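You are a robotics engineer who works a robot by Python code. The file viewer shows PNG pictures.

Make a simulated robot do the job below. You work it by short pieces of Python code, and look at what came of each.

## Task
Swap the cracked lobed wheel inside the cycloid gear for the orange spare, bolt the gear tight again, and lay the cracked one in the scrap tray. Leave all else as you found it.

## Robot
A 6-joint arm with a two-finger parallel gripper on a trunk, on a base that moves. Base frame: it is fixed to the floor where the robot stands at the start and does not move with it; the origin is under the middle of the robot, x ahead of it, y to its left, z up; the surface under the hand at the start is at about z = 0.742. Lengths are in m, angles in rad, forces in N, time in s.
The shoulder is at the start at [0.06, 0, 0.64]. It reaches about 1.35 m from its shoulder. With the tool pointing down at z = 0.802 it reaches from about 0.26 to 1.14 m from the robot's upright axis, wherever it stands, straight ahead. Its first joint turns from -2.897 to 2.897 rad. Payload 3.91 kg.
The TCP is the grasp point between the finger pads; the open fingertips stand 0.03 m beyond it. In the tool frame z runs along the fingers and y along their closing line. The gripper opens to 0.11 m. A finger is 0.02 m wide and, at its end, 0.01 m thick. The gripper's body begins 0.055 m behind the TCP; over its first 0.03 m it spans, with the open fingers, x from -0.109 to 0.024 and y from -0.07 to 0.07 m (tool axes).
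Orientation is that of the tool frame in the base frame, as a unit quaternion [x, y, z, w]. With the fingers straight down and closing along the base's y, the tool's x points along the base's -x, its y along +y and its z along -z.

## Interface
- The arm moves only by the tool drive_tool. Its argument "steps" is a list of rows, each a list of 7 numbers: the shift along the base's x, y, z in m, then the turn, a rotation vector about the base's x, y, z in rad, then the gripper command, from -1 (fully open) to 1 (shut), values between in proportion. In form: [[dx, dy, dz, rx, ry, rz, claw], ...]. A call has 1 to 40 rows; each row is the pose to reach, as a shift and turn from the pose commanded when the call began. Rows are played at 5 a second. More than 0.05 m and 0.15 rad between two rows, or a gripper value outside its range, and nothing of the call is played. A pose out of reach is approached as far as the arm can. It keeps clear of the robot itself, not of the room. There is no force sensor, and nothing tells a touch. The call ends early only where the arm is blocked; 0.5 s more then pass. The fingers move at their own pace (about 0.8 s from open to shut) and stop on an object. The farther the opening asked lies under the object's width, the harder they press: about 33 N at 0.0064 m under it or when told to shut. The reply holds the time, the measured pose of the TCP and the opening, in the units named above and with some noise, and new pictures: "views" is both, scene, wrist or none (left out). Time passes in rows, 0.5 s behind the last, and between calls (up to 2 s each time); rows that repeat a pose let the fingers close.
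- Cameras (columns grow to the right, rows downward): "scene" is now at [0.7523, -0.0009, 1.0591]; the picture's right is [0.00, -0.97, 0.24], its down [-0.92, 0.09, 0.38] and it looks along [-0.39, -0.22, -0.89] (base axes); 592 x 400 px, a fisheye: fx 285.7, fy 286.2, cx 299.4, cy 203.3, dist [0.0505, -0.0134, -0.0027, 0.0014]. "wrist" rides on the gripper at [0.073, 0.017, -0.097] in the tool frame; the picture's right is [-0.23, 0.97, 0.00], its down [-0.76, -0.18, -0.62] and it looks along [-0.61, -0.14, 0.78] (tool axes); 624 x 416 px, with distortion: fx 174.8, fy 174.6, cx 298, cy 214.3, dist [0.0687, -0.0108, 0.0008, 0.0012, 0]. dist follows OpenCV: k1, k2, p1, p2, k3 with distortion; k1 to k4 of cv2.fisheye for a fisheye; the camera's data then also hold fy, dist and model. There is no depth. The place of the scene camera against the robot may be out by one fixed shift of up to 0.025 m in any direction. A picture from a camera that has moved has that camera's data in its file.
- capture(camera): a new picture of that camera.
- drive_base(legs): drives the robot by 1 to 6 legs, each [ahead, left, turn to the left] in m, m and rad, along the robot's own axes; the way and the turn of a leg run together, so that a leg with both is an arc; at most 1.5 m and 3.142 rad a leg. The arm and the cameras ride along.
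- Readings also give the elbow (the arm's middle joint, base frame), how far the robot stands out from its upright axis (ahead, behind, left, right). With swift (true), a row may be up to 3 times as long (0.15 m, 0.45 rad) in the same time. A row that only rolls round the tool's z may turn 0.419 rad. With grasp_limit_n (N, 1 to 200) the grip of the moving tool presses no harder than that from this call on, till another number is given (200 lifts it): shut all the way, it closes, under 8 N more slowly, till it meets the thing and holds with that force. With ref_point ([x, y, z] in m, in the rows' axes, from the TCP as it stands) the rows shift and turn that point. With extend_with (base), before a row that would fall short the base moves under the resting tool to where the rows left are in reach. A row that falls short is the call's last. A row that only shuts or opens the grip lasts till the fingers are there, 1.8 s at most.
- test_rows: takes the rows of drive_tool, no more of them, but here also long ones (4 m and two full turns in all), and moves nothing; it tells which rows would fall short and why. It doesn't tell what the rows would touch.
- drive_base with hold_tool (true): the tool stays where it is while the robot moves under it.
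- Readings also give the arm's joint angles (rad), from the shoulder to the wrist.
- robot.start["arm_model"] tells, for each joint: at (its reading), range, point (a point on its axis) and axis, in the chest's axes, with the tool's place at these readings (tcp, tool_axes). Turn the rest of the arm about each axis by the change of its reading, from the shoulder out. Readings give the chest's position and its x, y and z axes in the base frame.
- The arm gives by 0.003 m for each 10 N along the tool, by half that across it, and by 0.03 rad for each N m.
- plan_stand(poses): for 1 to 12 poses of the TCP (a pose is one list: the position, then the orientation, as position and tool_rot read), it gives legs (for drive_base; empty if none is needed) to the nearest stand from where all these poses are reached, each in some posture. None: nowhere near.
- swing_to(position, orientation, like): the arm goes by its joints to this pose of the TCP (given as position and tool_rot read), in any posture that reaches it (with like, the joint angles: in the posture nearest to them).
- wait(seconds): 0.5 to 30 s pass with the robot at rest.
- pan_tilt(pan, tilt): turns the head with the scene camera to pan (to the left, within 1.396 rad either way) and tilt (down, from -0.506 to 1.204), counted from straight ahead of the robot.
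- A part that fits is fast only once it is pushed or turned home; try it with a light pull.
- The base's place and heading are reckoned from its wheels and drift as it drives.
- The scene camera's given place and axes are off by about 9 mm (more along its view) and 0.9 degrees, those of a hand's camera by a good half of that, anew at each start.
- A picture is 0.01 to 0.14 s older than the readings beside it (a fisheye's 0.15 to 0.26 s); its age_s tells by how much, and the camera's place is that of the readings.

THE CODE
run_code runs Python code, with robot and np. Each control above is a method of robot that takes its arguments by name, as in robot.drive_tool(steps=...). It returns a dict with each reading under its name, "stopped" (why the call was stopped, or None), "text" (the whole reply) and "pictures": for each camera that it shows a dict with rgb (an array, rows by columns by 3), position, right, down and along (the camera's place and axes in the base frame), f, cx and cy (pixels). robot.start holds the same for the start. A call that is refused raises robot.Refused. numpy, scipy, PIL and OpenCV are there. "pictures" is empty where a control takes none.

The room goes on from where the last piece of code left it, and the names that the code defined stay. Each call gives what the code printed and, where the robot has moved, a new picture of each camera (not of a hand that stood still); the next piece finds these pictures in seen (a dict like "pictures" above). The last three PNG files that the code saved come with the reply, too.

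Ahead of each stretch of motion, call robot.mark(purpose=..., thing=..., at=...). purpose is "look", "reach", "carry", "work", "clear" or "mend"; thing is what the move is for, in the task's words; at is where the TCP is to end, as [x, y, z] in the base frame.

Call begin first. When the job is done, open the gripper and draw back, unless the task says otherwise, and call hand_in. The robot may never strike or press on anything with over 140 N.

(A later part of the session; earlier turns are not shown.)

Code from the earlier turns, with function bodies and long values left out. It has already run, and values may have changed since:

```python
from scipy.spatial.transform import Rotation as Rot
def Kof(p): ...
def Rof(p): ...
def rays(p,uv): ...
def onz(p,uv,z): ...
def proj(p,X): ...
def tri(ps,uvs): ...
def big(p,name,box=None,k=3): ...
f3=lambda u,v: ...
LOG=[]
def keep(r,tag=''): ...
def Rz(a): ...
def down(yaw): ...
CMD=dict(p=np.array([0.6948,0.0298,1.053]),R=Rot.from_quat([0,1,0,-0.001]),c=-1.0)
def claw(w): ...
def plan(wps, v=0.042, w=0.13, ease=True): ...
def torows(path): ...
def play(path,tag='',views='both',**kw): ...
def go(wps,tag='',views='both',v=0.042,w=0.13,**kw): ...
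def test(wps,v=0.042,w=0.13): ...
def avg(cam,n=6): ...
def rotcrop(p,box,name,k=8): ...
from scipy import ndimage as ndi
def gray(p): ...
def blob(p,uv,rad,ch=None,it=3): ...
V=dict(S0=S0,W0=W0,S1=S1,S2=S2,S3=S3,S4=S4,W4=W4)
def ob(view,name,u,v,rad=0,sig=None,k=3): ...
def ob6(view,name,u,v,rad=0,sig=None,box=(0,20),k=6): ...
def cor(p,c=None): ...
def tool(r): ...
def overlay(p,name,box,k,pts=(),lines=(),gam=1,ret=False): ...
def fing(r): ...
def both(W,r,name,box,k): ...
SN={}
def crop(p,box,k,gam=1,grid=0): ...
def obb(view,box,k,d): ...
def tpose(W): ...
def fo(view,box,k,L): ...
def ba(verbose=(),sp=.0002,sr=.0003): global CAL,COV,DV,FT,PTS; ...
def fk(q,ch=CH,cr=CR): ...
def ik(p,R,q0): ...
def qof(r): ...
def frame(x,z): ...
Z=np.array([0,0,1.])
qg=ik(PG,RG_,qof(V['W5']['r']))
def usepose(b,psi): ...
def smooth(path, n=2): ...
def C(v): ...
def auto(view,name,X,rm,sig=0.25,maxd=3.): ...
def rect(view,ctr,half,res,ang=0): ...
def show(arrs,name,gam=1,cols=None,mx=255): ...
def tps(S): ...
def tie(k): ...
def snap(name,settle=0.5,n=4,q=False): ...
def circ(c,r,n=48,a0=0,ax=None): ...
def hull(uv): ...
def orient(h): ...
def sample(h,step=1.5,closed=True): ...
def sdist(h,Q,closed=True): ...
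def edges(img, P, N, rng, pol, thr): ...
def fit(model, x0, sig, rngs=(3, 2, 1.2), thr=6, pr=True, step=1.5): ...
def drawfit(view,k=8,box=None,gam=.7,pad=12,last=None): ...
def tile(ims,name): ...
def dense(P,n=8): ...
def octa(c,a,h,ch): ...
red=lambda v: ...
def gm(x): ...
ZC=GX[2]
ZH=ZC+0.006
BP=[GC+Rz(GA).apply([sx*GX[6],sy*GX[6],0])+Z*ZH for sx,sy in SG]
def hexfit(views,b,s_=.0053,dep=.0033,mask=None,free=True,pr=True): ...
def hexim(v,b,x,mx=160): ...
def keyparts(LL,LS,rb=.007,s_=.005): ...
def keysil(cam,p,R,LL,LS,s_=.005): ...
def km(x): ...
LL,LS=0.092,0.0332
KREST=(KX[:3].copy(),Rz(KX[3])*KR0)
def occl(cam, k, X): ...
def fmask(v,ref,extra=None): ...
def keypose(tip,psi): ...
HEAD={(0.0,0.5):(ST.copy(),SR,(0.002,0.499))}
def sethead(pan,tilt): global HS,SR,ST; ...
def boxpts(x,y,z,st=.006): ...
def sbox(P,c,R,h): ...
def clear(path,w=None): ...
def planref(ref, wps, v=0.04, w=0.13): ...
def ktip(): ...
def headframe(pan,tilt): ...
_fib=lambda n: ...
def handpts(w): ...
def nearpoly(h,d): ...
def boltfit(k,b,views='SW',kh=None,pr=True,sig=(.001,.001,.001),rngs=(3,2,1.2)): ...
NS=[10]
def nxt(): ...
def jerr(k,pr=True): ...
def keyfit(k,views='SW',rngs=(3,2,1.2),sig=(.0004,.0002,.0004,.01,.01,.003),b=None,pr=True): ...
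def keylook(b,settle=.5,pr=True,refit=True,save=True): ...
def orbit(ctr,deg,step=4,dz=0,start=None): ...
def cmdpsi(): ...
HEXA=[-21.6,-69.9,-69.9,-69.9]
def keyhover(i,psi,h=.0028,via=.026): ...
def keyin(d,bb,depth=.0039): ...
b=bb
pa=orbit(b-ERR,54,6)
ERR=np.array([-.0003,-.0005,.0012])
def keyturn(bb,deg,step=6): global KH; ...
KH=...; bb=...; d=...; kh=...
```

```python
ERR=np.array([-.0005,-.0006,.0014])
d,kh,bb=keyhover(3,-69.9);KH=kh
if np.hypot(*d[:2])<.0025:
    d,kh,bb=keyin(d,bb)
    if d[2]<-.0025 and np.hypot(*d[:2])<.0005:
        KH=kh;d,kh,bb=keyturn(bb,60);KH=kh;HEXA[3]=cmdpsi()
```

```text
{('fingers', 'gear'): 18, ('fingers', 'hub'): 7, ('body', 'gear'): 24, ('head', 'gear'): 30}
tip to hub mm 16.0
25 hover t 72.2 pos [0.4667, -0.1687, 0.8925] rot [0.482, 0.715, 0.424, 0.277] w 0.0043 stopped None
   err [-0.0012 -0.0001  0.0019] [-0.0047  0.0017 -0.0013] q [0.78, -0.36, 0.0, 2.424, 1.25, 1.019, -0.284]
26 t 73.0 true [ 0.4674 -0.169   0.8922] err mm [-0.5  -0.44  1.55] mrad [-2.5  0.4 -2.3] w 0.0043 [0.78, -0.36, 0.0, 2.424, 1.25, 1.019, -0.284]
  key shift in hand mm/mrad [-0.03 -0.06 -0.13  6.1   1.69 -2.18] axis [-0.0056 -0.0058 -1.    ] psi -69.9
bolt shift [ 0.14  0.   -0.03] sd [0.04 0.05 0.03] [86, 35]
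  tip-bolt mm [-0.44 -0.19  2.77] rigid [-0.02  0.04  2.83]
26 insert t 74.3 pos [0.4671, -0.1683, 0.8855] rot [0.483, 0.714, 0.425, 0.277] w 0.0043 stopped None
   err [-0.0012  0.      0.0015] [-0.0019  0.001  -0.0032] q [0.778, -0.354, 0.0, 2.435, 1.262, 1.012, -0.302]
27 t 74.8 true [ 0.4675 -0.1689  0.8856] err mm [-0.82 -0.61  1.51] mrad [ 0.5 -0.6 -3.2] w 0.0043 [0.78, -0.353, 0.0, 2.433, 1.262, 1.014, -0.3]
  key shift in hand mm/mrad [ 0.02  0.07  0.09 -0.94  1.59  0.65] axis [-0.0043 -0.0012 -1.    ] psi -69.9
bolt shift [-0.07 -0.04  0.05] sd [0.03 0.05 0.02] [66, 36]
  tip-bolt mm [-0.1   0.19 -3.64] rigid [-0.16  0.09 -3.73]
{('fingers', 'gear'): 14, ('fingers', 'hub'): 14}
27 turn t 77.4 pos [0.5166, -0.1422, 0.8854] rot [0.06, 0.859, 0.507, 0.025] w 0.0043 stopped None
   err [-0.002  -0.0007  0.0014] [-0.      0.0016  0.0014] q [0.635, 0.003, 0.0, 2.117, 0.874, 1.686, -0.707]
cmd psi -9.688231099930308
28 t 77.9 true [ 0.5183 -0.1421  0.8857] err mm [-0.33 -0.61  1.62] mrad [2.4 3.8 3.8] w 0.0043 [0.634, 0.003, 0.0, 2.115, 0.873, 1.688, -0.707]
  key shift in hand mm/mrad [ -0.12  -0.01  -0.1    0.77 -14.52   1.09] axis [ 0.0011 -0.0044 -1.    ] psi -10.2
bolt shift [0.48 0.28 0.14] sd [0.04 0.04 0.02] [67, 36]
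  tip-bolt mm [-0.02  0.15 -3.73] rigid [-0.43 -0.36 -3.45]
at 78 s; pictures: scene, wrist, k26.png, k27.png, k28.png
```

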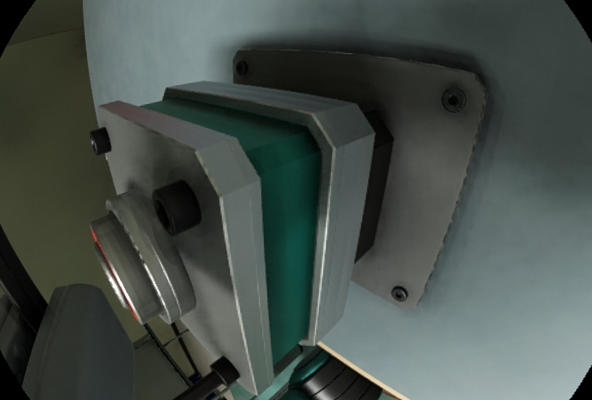

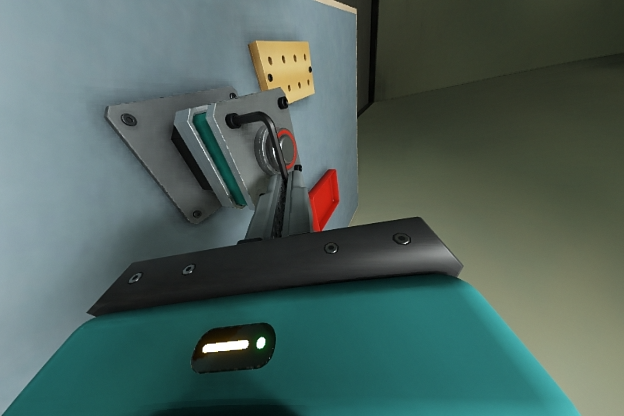

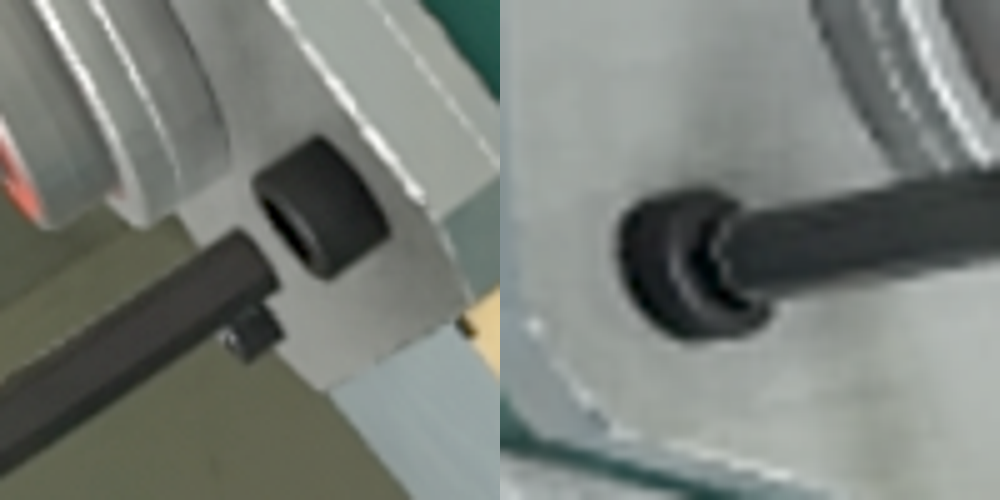

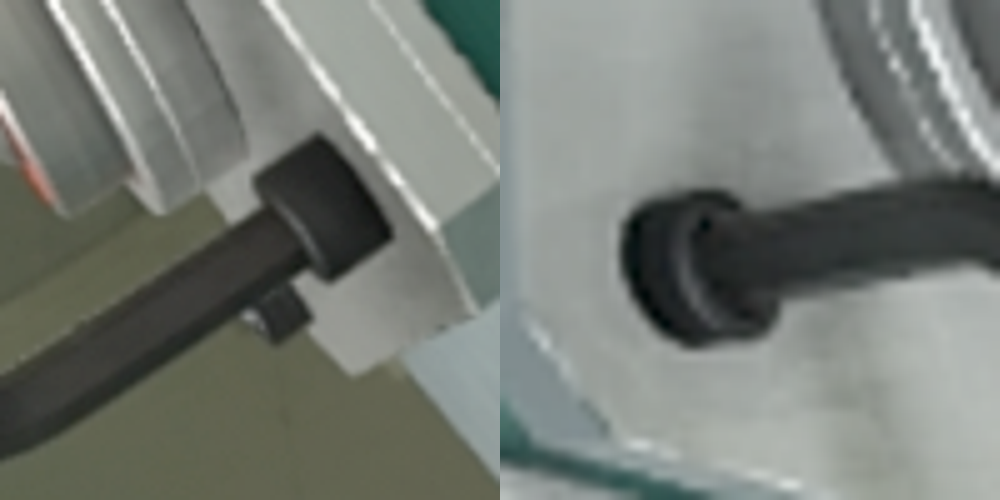

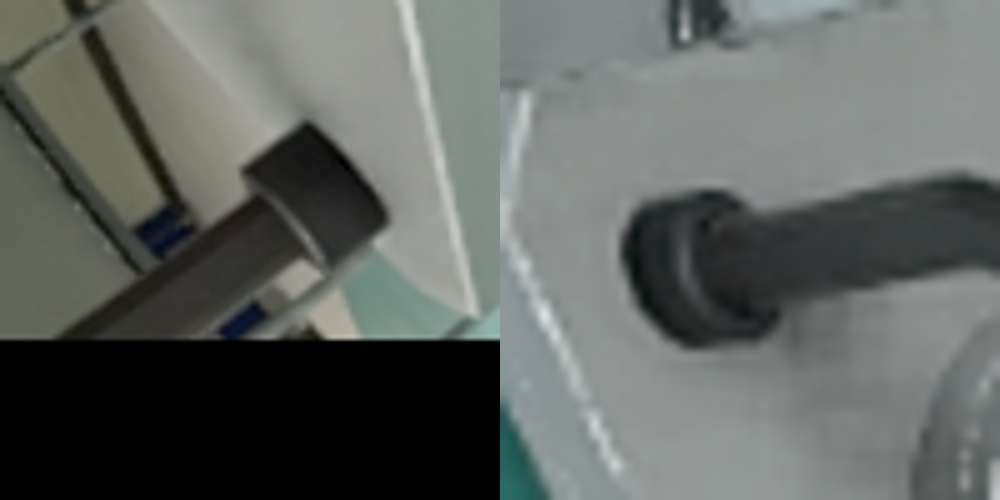

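```python
print(KH[0],KH[1].as_matrix())
def keyrest(dz=0):
    R=KREST[1]*KH[1].inv();return KREST[0]+Z*dz-R.apply(KH[0]),R
pr_,Rr=keyrest()
print('lowest finger',(pr_+Rr.apply(handpts(.013)['fingers']))[:,2].min(),'at grasp',(SN['7']['p']+SN['7']['R'].apply(handpts(.013)['fingers']))[:,2].min(),ik(pr_,Rr,qg))
ERRK=np.array([-.0012,0,.0015])
p0=CMD['p'].copy()
wp=[(p0+Z*.008,None,None,.004),(p0+Z*.035,None,None,.014),([0.455,-0.22,0.93],down(np.radians(20))*Rot.from_rotvec([0,0,0]),None),([0.38,-0.37,0.86],Rot.from_rotvec((Rr*down(np.radians(20)).inv()).as_rotvec()*.85)*down(np.radians(20)),None),(pr_-ERRK+Z*.03,Rr,None,.03),(pr_-ERRK+Z*.006,Rr,None,.009)]
pa=plan(wp);pa=pa[:3]+smooth(pa,1)[3:];clear(pa,.005);test(wp)
print('tip z min',min((p+R.apply(ktip()))[2] for p,R,c in pa[3:12]),len(pa))
robot.mark(purpose='carry',thing='hex key back to its rest',at=list(pr_))
play(pa,'over rest',views=None)
k=nxt();S,W=snap(k,.8);KH=keyfit(k)
p,R=SN[k]['p'],SN[k]['R'];print('key-rest',(p+R.apply(KH[0])-KREST[0])*1e3,(R*KH[1]*KREST[1].inv()).as_rotvec()*1e3)
```

```text
[0.0516 0.0003 0.0273] [[-0.9984  0.0521 -0.0221]
 [-0.0056 -0.4791 -0.8777]
 [-0.0563 -0.8762  0.4786]]
lowest finger 0.7444676631632253 at grasp 0.7448612512791989 [ 1.0506 -0.1647  2.3429  0.5684  0.6655 -2.8403]
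{('fingers', 'gear'): 18, ('fingers', 'hub'): 16, ('fingers', 'table'): 9}
every row is in reach
tip z min 0.8688119733398387 26
28 over rest t 83.5 pos [0.3664, -0.3962, 0.7848] rot [-0.621, 0.743, -0.207, 0.137] w 0.0043 stopped None
   err [-0.0009 -0.0002  0.0011] [-0.0012  0.0014  0.0023] q [1.052, -0.173, 0.0, 2.334, 0.557, 0.681, -2.831]
29 t 84.3 true [ 0.3661 -0.3964  0.7846] err mm [-1.26 -0.34  0.93] mrad [-0.5  3.5  2.9] w 0.0043 [1.052, -0.173, 0.0, 2.334, 0.557, 0.681, -2.829]
  key shift in hand mm/mrad [ 0.02  0.02 -0.02 -5.51  0.35 -6.29] axis [ 0.9865 -0.1637 -0.0092] psi 80.6
key-rest [ 0.2458 -0.3989  5.6291] [-2.6521  9.7629  7.928 ]
at 84 s; pictures: scene, wrist
```

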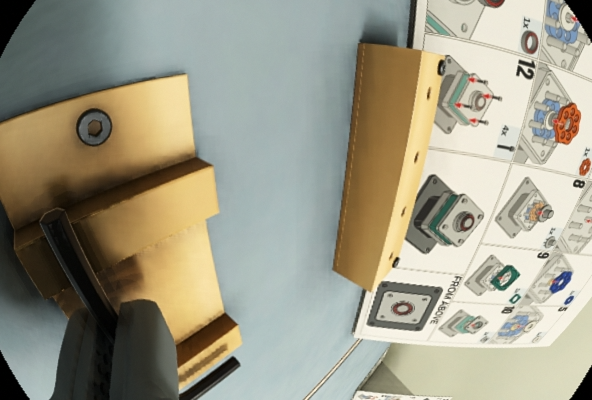

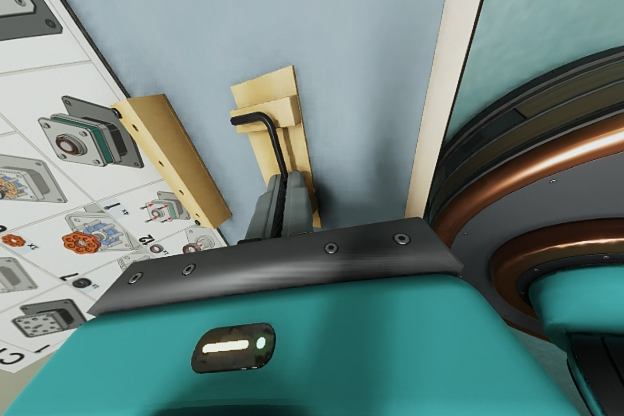

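```python
p1=CMD['p']+[-.0002,.0004,-.0056];R1=Rot.from_rotvec([.002,-.006,-.006])*CMD['R']
robot.mark(purpose='carry',thing='hex key onto its rest',at=list(p1))
go([(p1,R1,None,.003),(None,None,None)],'lay key',views=None)
robot.mark(purpose='clear',thing='hex key',at=list(p1-R1.apply([0,0,.025])))
go([(None,None,claw(.011)),(None,None,None),(p1-R1.apply([0,0,.025]),None,None,.009)],'let go',views=None)
sethead(0.0,0.5)
k=nxt();S,W=snap(k,.5)
def restfit(k):
    CC={v+k:C(v+k) for v in 'SW'};MK={v:fmask(v,KREST[0]+KREST[1].apply([.05,0,0])) for v in CC}
    m=lambda x:[dict(view=v,uv=u,pol=1,closed=False,mask=MK[v]) for v,c in CC.items() for u in keysil(c,KREST[0]+x[:3],Rz(x[3])*KREST[1],LL,LS,.00475)]
    return fit(m,np.zeros(4),[.002,.002,.0005,.03],rngs=(8,4,2,1.2))
x=restfit(k);KNOW=(KREST[0]+x[:3],Rz(x[3])*KREST[1]);print(HEAD)
```

```text
29 lay key t 85.2 pos [0.3664, -0.3968, 0.7801] rot [-0.616, 0.747, -0.207, 0.142] w 0.0043 stopped None
   err [-0.0007 -0.0012  0.002 ] [ 0.006  -0.0011 -0.002 ] q [1.054, -0.168, 0.0, 2.342, 0.578, 0.672, -2.84]
30 let go t 87.6 pos [0.3546, -0.3921, 0.8014] rot [-0.617, 0.747, -0.206, 0.141] w 0.0112 stopped None
   err [-0.0009  0.      0.0015] [ 0.006   0.0021 -0.0006] q [1.073, -0.206, 0.0, 2.328, 0.55, 0.724, -2.819]
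head [-0.002, 0.499] [-0.0453 -0.0004 -0.006 ] [-0.3881  0.3928 -1.5349] [0.3546, -0.3917, 0.8013] [1.073, -0.206, 0.0, 2.33, 0.55, 0.724, -2.819] [0.385, 0.305, 0.305, 0.473]
30 t 90.8 true [ 0.3547 -0.3913  0.801 ] err mm [-0.83  0.85  1.06] mrad [5.7 1.4 0.3] w 0.0112 [1.073, -0.206, 0.0, 2.33, 0.55, 0.724, -2.819]
n [185, 9, 79, 38] med 0.17803894473281126 
 x [ 0.0006  0.0004 -0.     -0.0012] 
 sd [0.0549 0.0371 0.0644 0.5274]
{(0.0, 0.5): (array([-0.0453, -0.0004, -0.006 ]), Rotation.from_matrix(array([[-0.0004,  0.8785,  0.4777],
                            [-1.    ,  0.0011, -0.0028],
                            [-0.003 , -0.4777,  0.8785]])), (-0.002, 0.499)), (-0.33, 0.5): (array([-0.0453, -0.0401, -0.0126]), Rotation.from_matrix(array([[-0.0003,  0.8786,  0.4776],
                            [-0.9463,  0.1541, -0.2841],
                            [-0.3232, -0.4521,  0.8314]])), (-0.328, 0.499))}
at 91 s; pictures: scene, wrist
```

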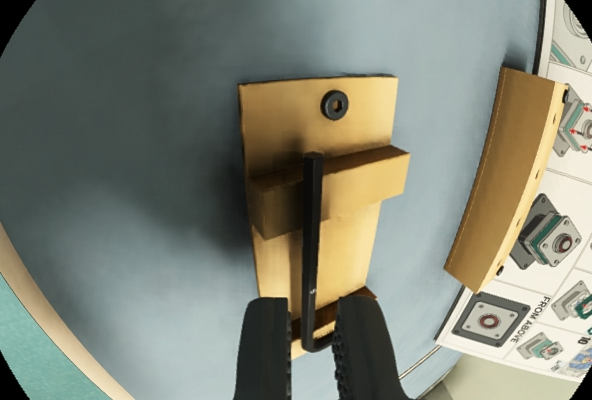

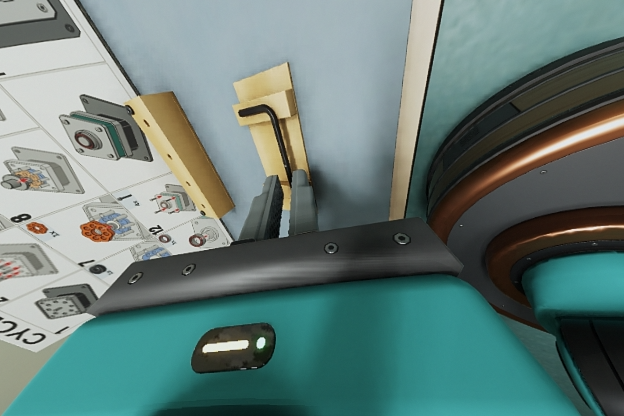

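```python
def yawof(R=None):
    x=(R or CMD['R']).apply([-1,0,0]);return np.arctan2(x[1],x[0])
b=BP[3]
wp=[([0.375,-0.35,0.87],down(np.radians(50)),claw(.018),.03,.14),([0.45,-0.17,0.915],down(np.radians(-60)),None,.04,.145),(np.r_[b[:2],ZH+.03+.012],down(np.radians(-110)),None,.02,.145)]
pa=smooth(plan(wp),1);clear(pa);test(wp);print(len(pa))
robot.mark(purpose='reach',thing='bolt 4',at=list(np.r_[b[:2],ZC+.031]))
play(pa,'over b3',views=None)
k=nxt();S,W=snap(k,.8)
bb=boltfit(k,b);tile([drawfit('S'+k,8,pad=30),drawfit('W'+k,12,pad=25)],'a.png')
print('tcp-bolt',(SN[k]['p']-bb)*1e3)
```

```text
{('fingers', 'gear'): 12, ('fingers', 'hub'): 7}
every row is in reach
27
31 over b3 t 96.9 pos [0.4689, -0.1114, 0.8868] rot [0.819, 0.574, -0.002, 0.0] w 0.0185 stopped None
   err [-0.0007  0.0005  0.001 ] [-0.0023  0.0033  0.0009] q [0.265, -0.265, 0.0, 2.161, -0.003, 1.248, 1.655]
31 t 97.7 true [ 0.4683 -0.1122  0.8869] err mm [-1.26 -0.35  1.07] mrad [1.6 0.7 0.3] w 0.0185 [0.269, -0.267, 0.0, 2.162, 0.002, 1.246, 1.651]
bolt shift [-0.15  0.    0.22] sd [0.04 0.04 0.07] [133, 28]
tcp-bolt [-1.1186 -0.3582 42.8494]
at 98 s; pictures: scene, wrist, a.png
```

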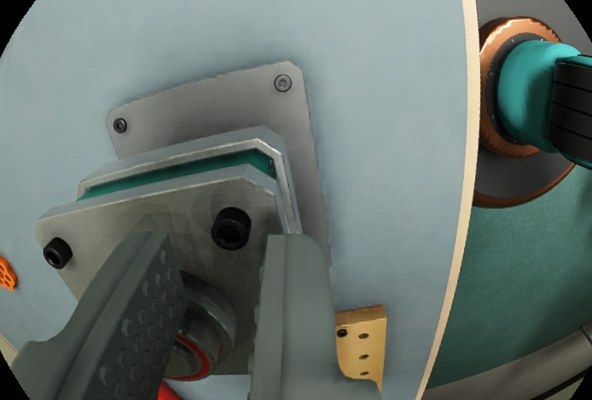

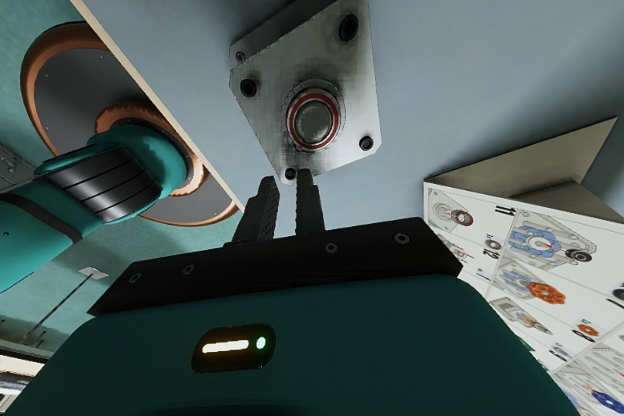

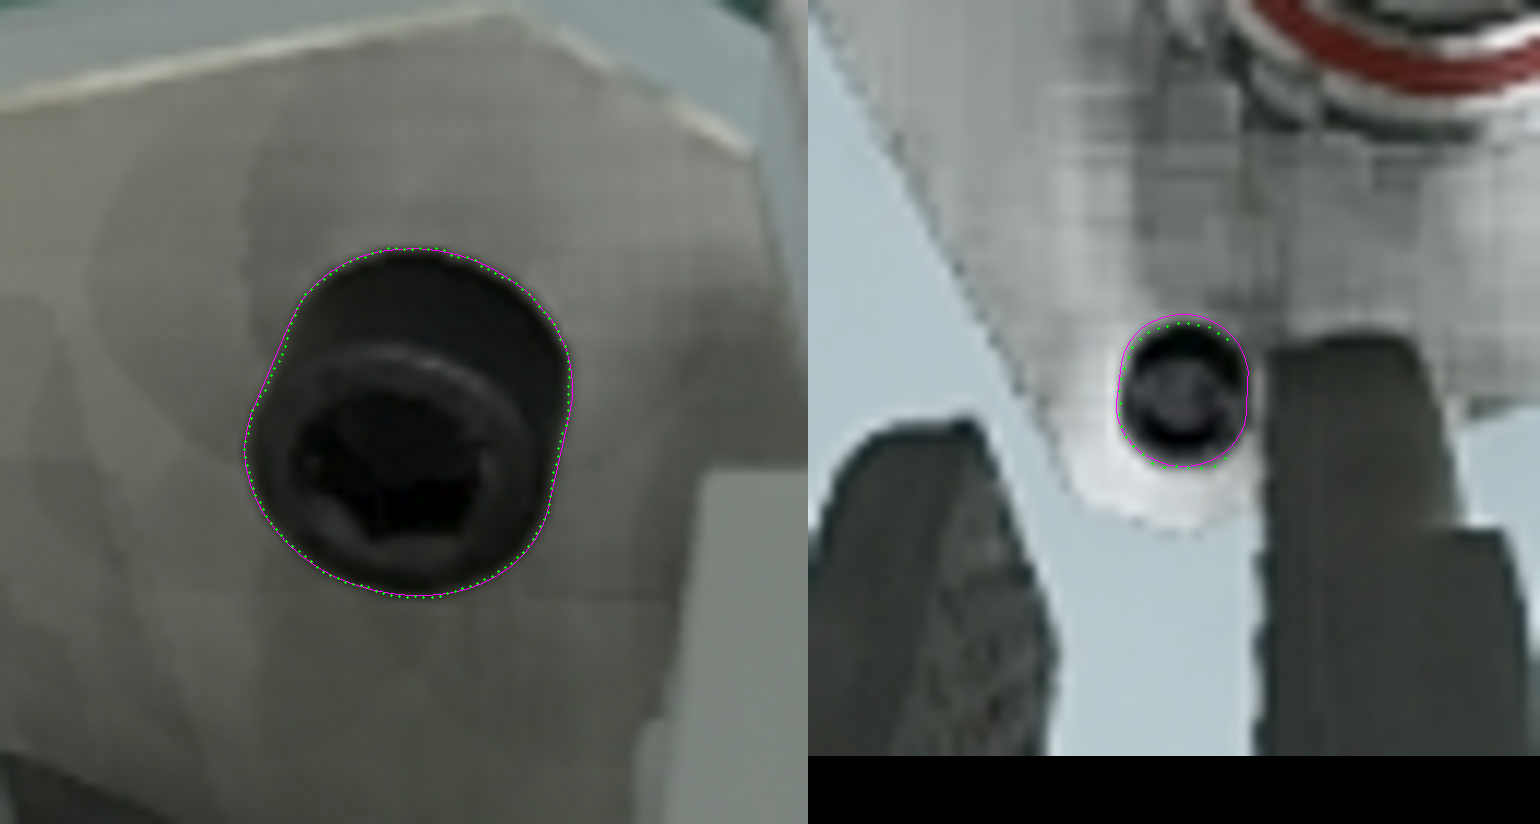

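```python
def roll(ang,c=None,start=None,step=.415):
    p,R,c0=start or (CMD['p'],CMD['R'],CMD['c']);c=c0 if c is None else c;n=int(np.ceil(abs(ang)/step))
    return [(p,Rz(ang*i/n)*R,c) for i in range(1,n+1)]
def hold(n,c,last): return [(last[0],last[1],c)]*n
def q7(): return LOG[-1]['r']['joint angles'][6]
ERR=np.array([-.0009,-.0003,.0008])
pz=np.r_[bb[:2],ZC+.0312]-ERR
pa=plan([(pz,Rz(-1.22)*CMD['R'],None,.004,.145)]);clear(pa)
robot.mark(purpose='reach',thing='bolt 4',at=list(pz))
play(pa,'around head',views=None)
k=nxt();S,W=snap(k,.5);print('tcp-bolt',(SN[k]['p']-bb)*1e3)
def boltcrop(k,b,z=6,h=70):
    u=proj(C('S'+k),b)[0].astype(int);return crop(V['S'+k],(u[0]-h,u[1]-h,u[0]+h,u[1]+h),z,.6)
i0=boltcrop(k,bb)
robot.mark(purpose='work',thing='unscrew bolt 4',at=list(pz))
pa=hold(2,1.,(CMD['p'],CMD['R']));pa+=roll(5.75,start=pa[-1])
play(pa,'stroke',views=None)
k=nxt();S,W=snap(k,.5);print('tcp-bolt',(SN[k]['p']-bb)*1e3)
tile([i0,boltcrop(k,bb)],'a.png')
```

```text
{('fingers', 'gear'): -6, ('fingers', 'hub'): 5}
32 around head t 100.0 pos [0.4694, -0.1114, 0.8709] rot [1.0, 0.002, -0.002, 0.0] w 0.0185 stopped None
   err [-0.0009  0.0002  0.0027] [-0.      0.004   0.0023] q [0.265, -0.258, 0.0, 2.187, 0.002, 1.215, 2.873]
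32 t 100.5 true [ 0.4681 -0.1109  0.8698] err mm [-2.25  0.67  1.59] mrad [1.8 2.7 1.5] w 0.0185 [0.267, -0.257, 0.0, 2.187, 0.002, 1.215, 2.871]
tcp-bolt [-1.3527  0.9744 25.7693]
33 stroke t 104.6 pos [0.4682, -0.1117, 0.8701] rot [0.965, -0.262, -0.001, 0.0] w 0.0085 stopped None
   err [-0.0021 -0.0001  0.0019] [0.0005 0.0019 0.0012] q [0.265, -0.257, 0.0, 2.185, 0.0, 1.215, -2.876]
33 t 105.1 true [ 0.4683 -0.1112  0.8706] err mm [-2.05  0.37  2.41] mrad [-0.4  2.8  1.7] w 0.0085 [0.265, -0.257, 0.0, 2.185, 0.0, 1.215, -2.878]
tcp-bolt [-1.148   0.6725 26.5938]
at 105 s; pictures: scene, wrist, a.png
```

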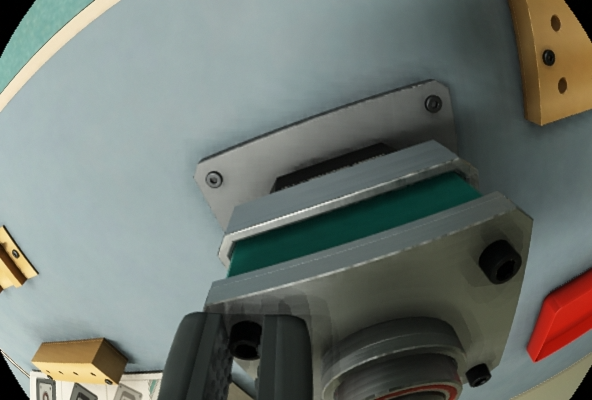

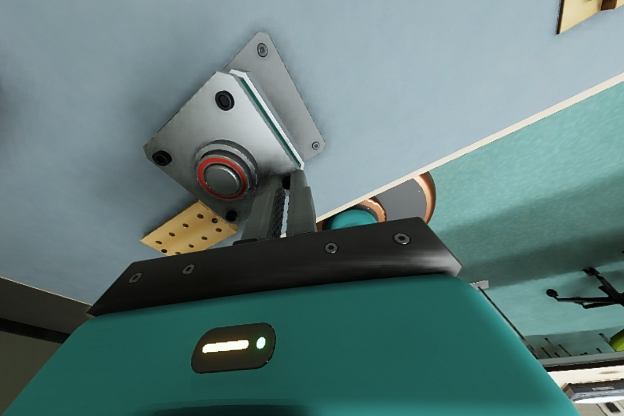

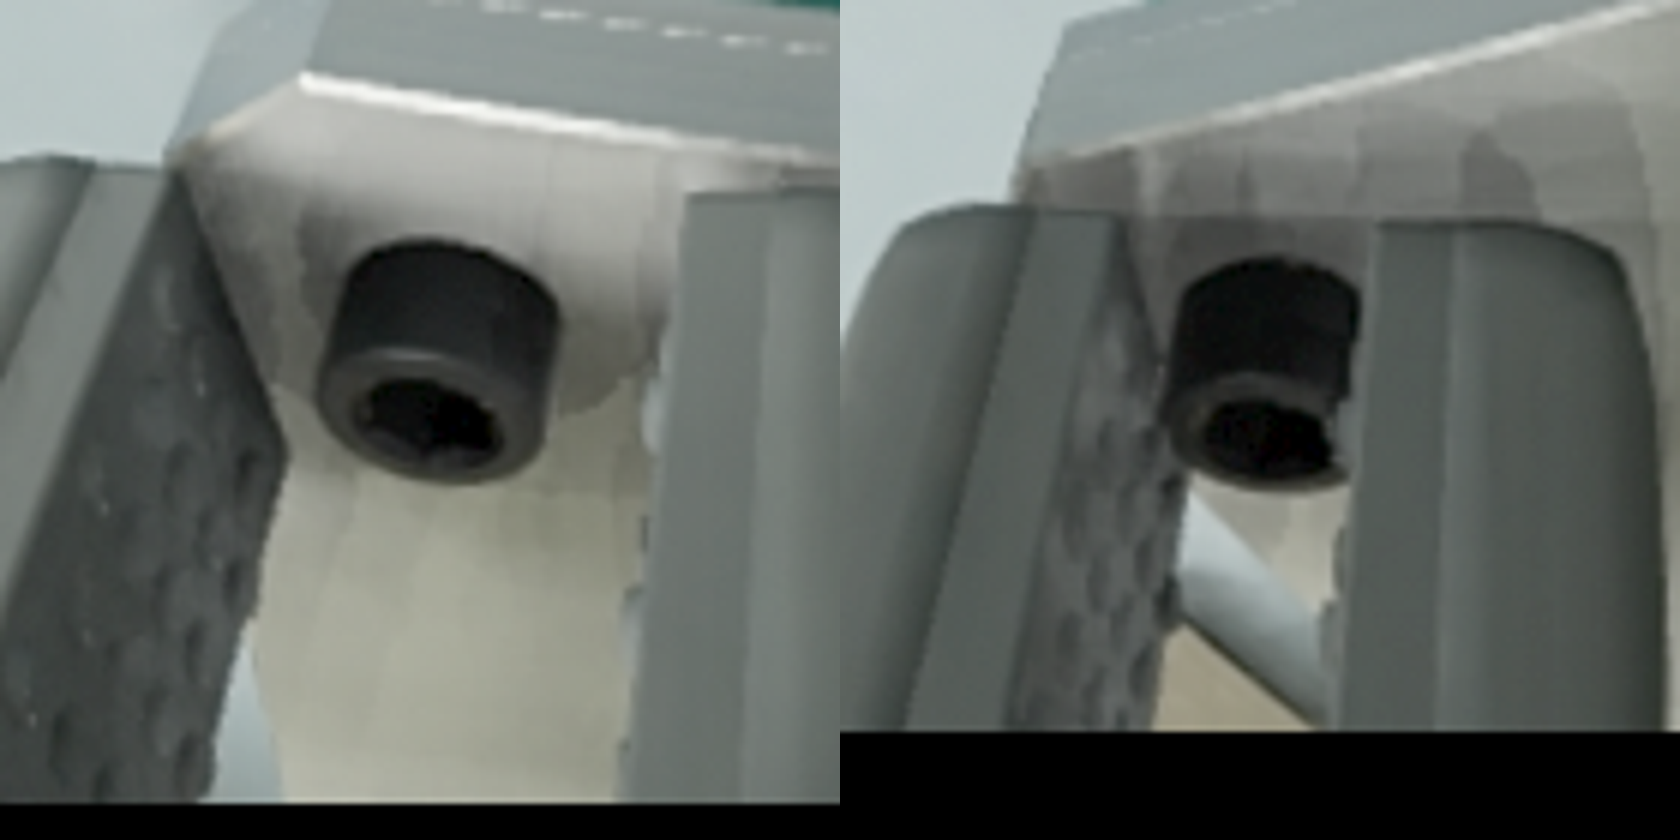

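```python
def boltz(k,b,z0,pr=True,rng=(6,3,1.5)):
    # height of a bolt head over its seat, from the head camera
    v='S'+k;c=C(v);b=np.r_[b[:2],ZH]
    def mk(z):
        fm=fmask(v,b+Z*z)
        if z<.0015: return fm
        sh=nearpoly(hull(proj(c,np.r_[circ(b-Z*.006,.003),circ(b+Z*(z-.0065),.003)])),1.5);return lambda P:fm(P)&sh(P)
    m0=mk(z0)
    m=lambda x:[dict(view=v,uv=hull(proj(c,np.r_[circ(b+x,.0044),circ(b+x-Z*.0005,.00485),circ(b+x-Z*.006,.00485)])),pol=1,mask=m0,thr=3)]
    x=fit(m,[0,0,z0],[.00015,.00015,.002],rngs=rng,pr=False,step=1.)
    if pr: print('  bolt up by %.2f mm'%(x[2]*1e3),(x[:2]*1e3).round(2),len(fit.last[1][0]))
    return x[2]
boltz('32',bb,.0003);z=boltz('33',bb,.001)
ERR=np.array([-.0019,.0004,.0016])
WOPEN=claw(.016)
def stroke(b,zup,sgn=1,ang=5.75,pull=0.,back=True):
    # open, wind back, close on the head, turn
    p=np.r_[b[:2],ZC+.0310+zup]-ERR;pa=[]
    if back:
        pa=[(CMD['p'],CMD['R'],WOPEN),(p,CMD['R'],WOPEN)];pa+=roll(-sgn*ang,start=pa[-1])
    else: pa=[(p,CMD['R'],CMD['c'])]
    pa+=hold(2,1.,pa[-1])
    if pull: pa.append((p+Z*pull,pa[-1][1],1.))
    pa+=roll(sgn*ang,start=pa[-1])
    return play(pa,'stroke',views=None)
stroke(bb,z,pull=.002)
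k=nxt();S,W=snap(k,.5);z=boltz(k,bb,z+.001);drawfit('S'+k,8,pad=30).save('a.png')
```

```text
bolt up by 0.30 mm [0.02 0.05] 133
  bolt up by 2.24 mm [-1.12  1.42] 36
34 stroke t 113.2 pos [0.4683, -0.1127, 0.8717] rot [0.964, -0.264, -0.002, -0.001] w 0.0085 stopped None
   err [-0.003  -0.0004  0.0002] [ 0.003   0.0033 -0.0032] q [0.267, -0.255, 0.0, 2.182, 0.002, 1.22, -2.876]
34 t 113.7 true [ 0.4693 -0.1118  0.8717] err mm [-2.03  0.47  0.22] mrad [ 1.2  6.  -1.2] w 0.0085 [0.267, -0.255, 0.0, 2.182, 0.0, 1.22, -2.876]
  bolt up by 2.12 mm [0.02 0.06] 24
at 114 s; pictures: scene, wrist, a.png
```

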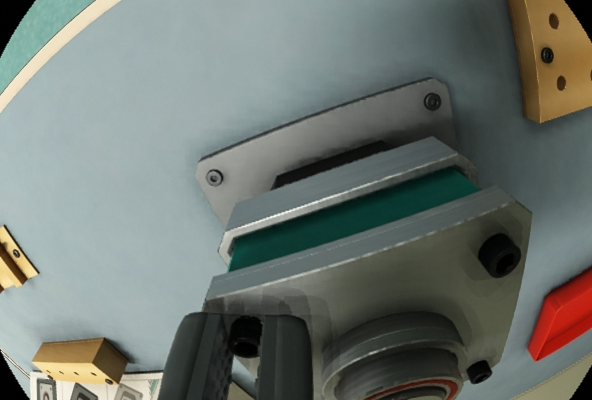

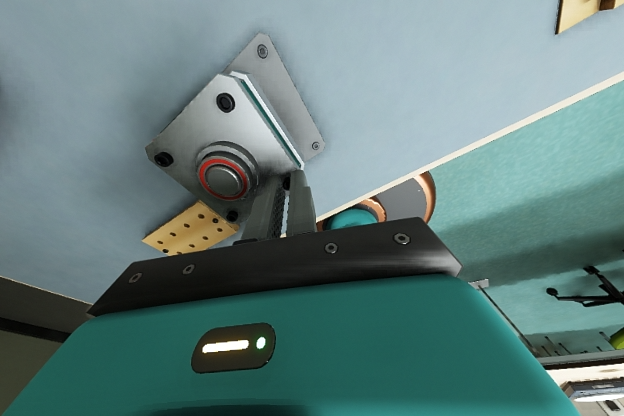

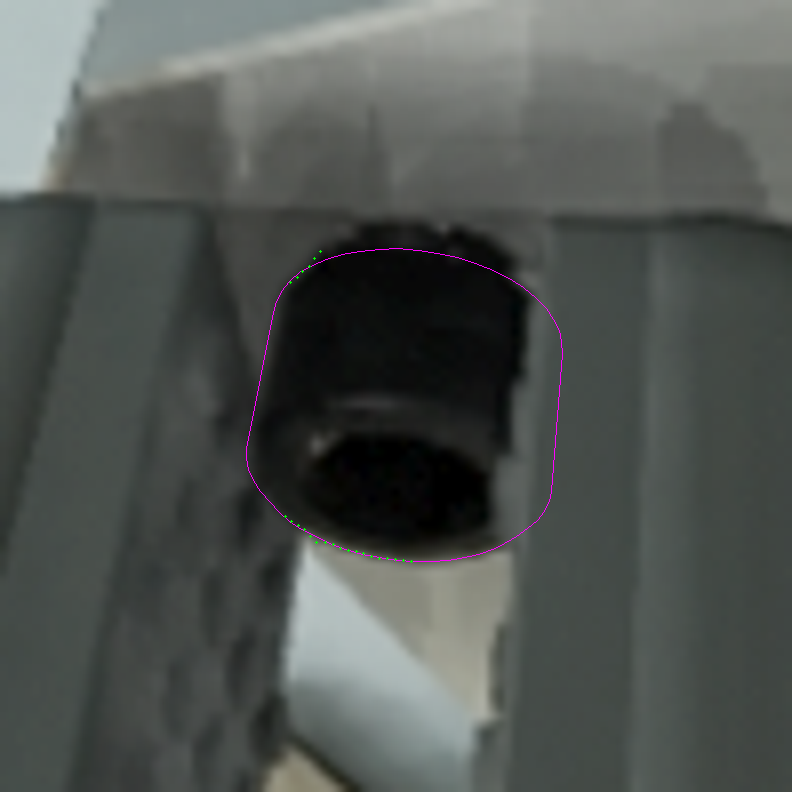

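```python
def boltz(k,b,z0,pr=True):
    v='S'+k;c=C(v);b=np.r_[b[:2],ZH];best=[]
    # far rim of the head's top against the background
    a0=np.arctan2(*(b-c['position'])[1::-1]);t=a0+np.linspace(-.6,.6,15);g=gray(V[v]);zs=z0+np.arange(-.002,.0035,.00005);sc=[]
    for z in zs:
        P=b+np.c_[np.cos(t)*.00455,np.sin(t)*.00455,0*t+z-.0001];ok=fmask(v,b+Z*z0)(proj(c,P)) if z==zs[0] else ok
        u1=proj(c,P+Z*.00025);u0=proj(c,P-Z*.00025);f=lambda u:np.log(ndi.map_coordinates(g,[u[:,1],u[:,0]],order=1)+25)
        sc.append((f(u1)-f(u0))[ok].mean() if ok.any() else 0)
    z=zs[int(np.argmax(sc))]
    if pr: print('  bolt up by %.2f mm'%(z*1e3),'score %.2f'%max(sc),ok.sum())
    return z
for k_,z_ in(('32',.0003),('33',.001),('34',.002)): z=boltz(k_,bb,z_)
NST=2;ims=[]
for i in range(4):
    stroke(bb,z-.0006,pull=.0025);NST+=1
    k=nxt();S,W=snap(k,.5);z2=boltz(k,bb,z+.001);ims.append(boltcrop(k,bb+Z*z2,4,55))
    free=z2-z>.0015 or z2-z<.0005;z=z2
    if free: break
tile(ims,'a.png');print(NST)
```

```text
bolt up by 0.25 mm score 0.68 15
  bolt up by 1.05 mm score 0.89 9
  bolt up by 2.00 mm score 0.89 10
35 stroke t 121.8 pos [0.4699, -0.1119, 0.871] rot [0.966, -0.259, -0.002, -0.001] w 0.0086 stopped None
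   err [-0.0014  0.0004 -0.0001] [0.003  0.0033 0.0075] q [0.269, -0.255, 0.0, 2.185, 0.002, 1.215, -2.885]
35 t 122.3 true [ 0.4691 -0.1118  0.8703] err mm [-2.19  0.49 -0.8 ] mrad [1.7 4.4 4.5] w 0.0086 [0.269, -0.255, 0.0, 2.183, 0.002, 1.216, -2.883]
  bolt up by 2.90 mm score 0.95 10
36 stroke t 130.4 pos [0.4718, -0.1126, 0.8717] rot [0.965, -0.262, 0.0, 0.0] w 0.0084 stopped None
   err [ 0.0005 -0.0003 -0.0003] [-0.     -0.      0.0012] q [0.269, -0.257, 0.0, 2.183, 0.0, 1.213, -2.88]
36 t 131.0 true [ 0.4699 -0.1122  0.8714] err mm [-1.42  0.09 -0.65] mrad [-0.8 -0.5  2.1] w 0.0084 [0.269, -0.257, 0.0, 2.183, 0.0, 1.213, -2.882]
  bolt up by 3.80 mm score 0.97 10
37 stroke t 138.9 pos [0.4694, -0.1121, 0.8737] rot [0.966, -0.26, -0.003, 0.0] w 0.0086 stopped None
   err [-0.0019  0.0002  0.0008] [0.0016 0.0058 0.0056] q [0.267, -0.255, 0.0, 2.178, 0.0, 1.223, -2.882]
37 t 139.4 true [ 0.4694 -0.1116  0.8733] err mm [-1.96  0.67  0.34] mrad [-0.1  7.1  6.8] w 0.0086 [0.267, -0.255, 0.0, 2.178, -0.002, 1.223, -2.883]
  bolt up by 5.70 mm score 1.12 10
5
at 139 s; pictures: scene, wrist, a.png
```

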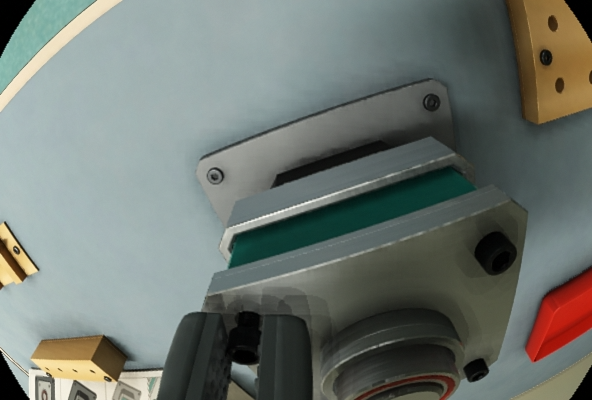

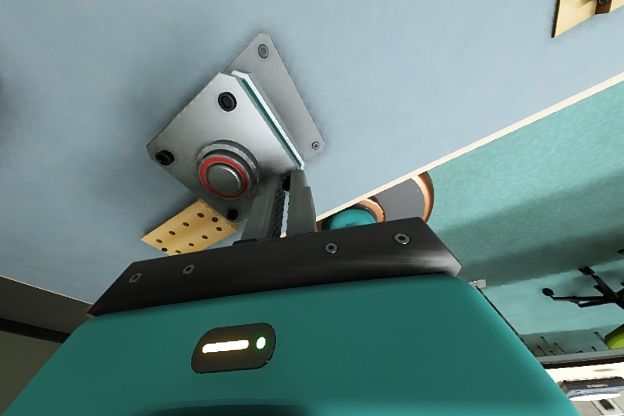

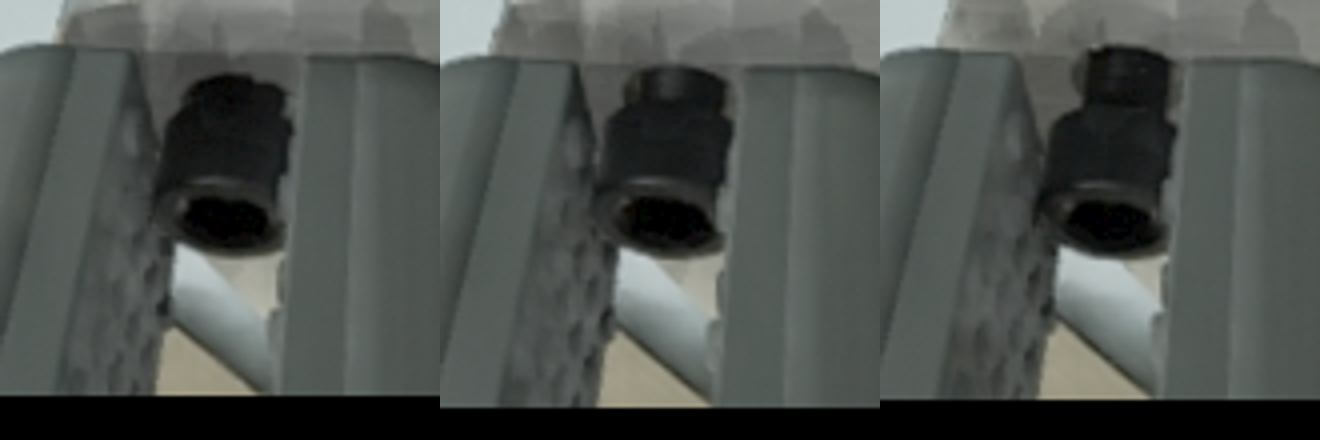

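```python
robot.mark(purpose='carry',thing='bolt 4',at=[.538,-.38,.81])
p0=CMD['p'].copy()
go([(p0+Z*.01,None,None,.005),(p0+Z*.046,None,None,.012)],'lift bolt',views=None)
k=nxt();S,W=snap(k,.5)
crop(S,(130,120,380,400),5,.6).save('a.png');crop(W,(220,120,360,260),8,.6).save('b.png')
```

```text
38 lift bolt t 141.0 pos [0.4709, -0.1107, 0.9205] rot [0.965, -0.261, -0.002, 0.001] w 0.0086 stopped None
   err [-0.0004  0.0016  0.0016] [-0.0009  0.0044  0.0032] q [0.265, -0.276, 0.0, 2.108, 0.0, 1.312, -2.878]
38 t 141.5 true [ 0.4693 -0.1111  0.9202] err mm [-2.06  1.17  1.28] mrad [-0.6  3.7  1.6] w 0.0086 [0.265, -0.276, 0.0, 2.107, 0.0, 1.312, -2.878]
at 141 s; pictures: scene, wrist, a.png, b.png
```

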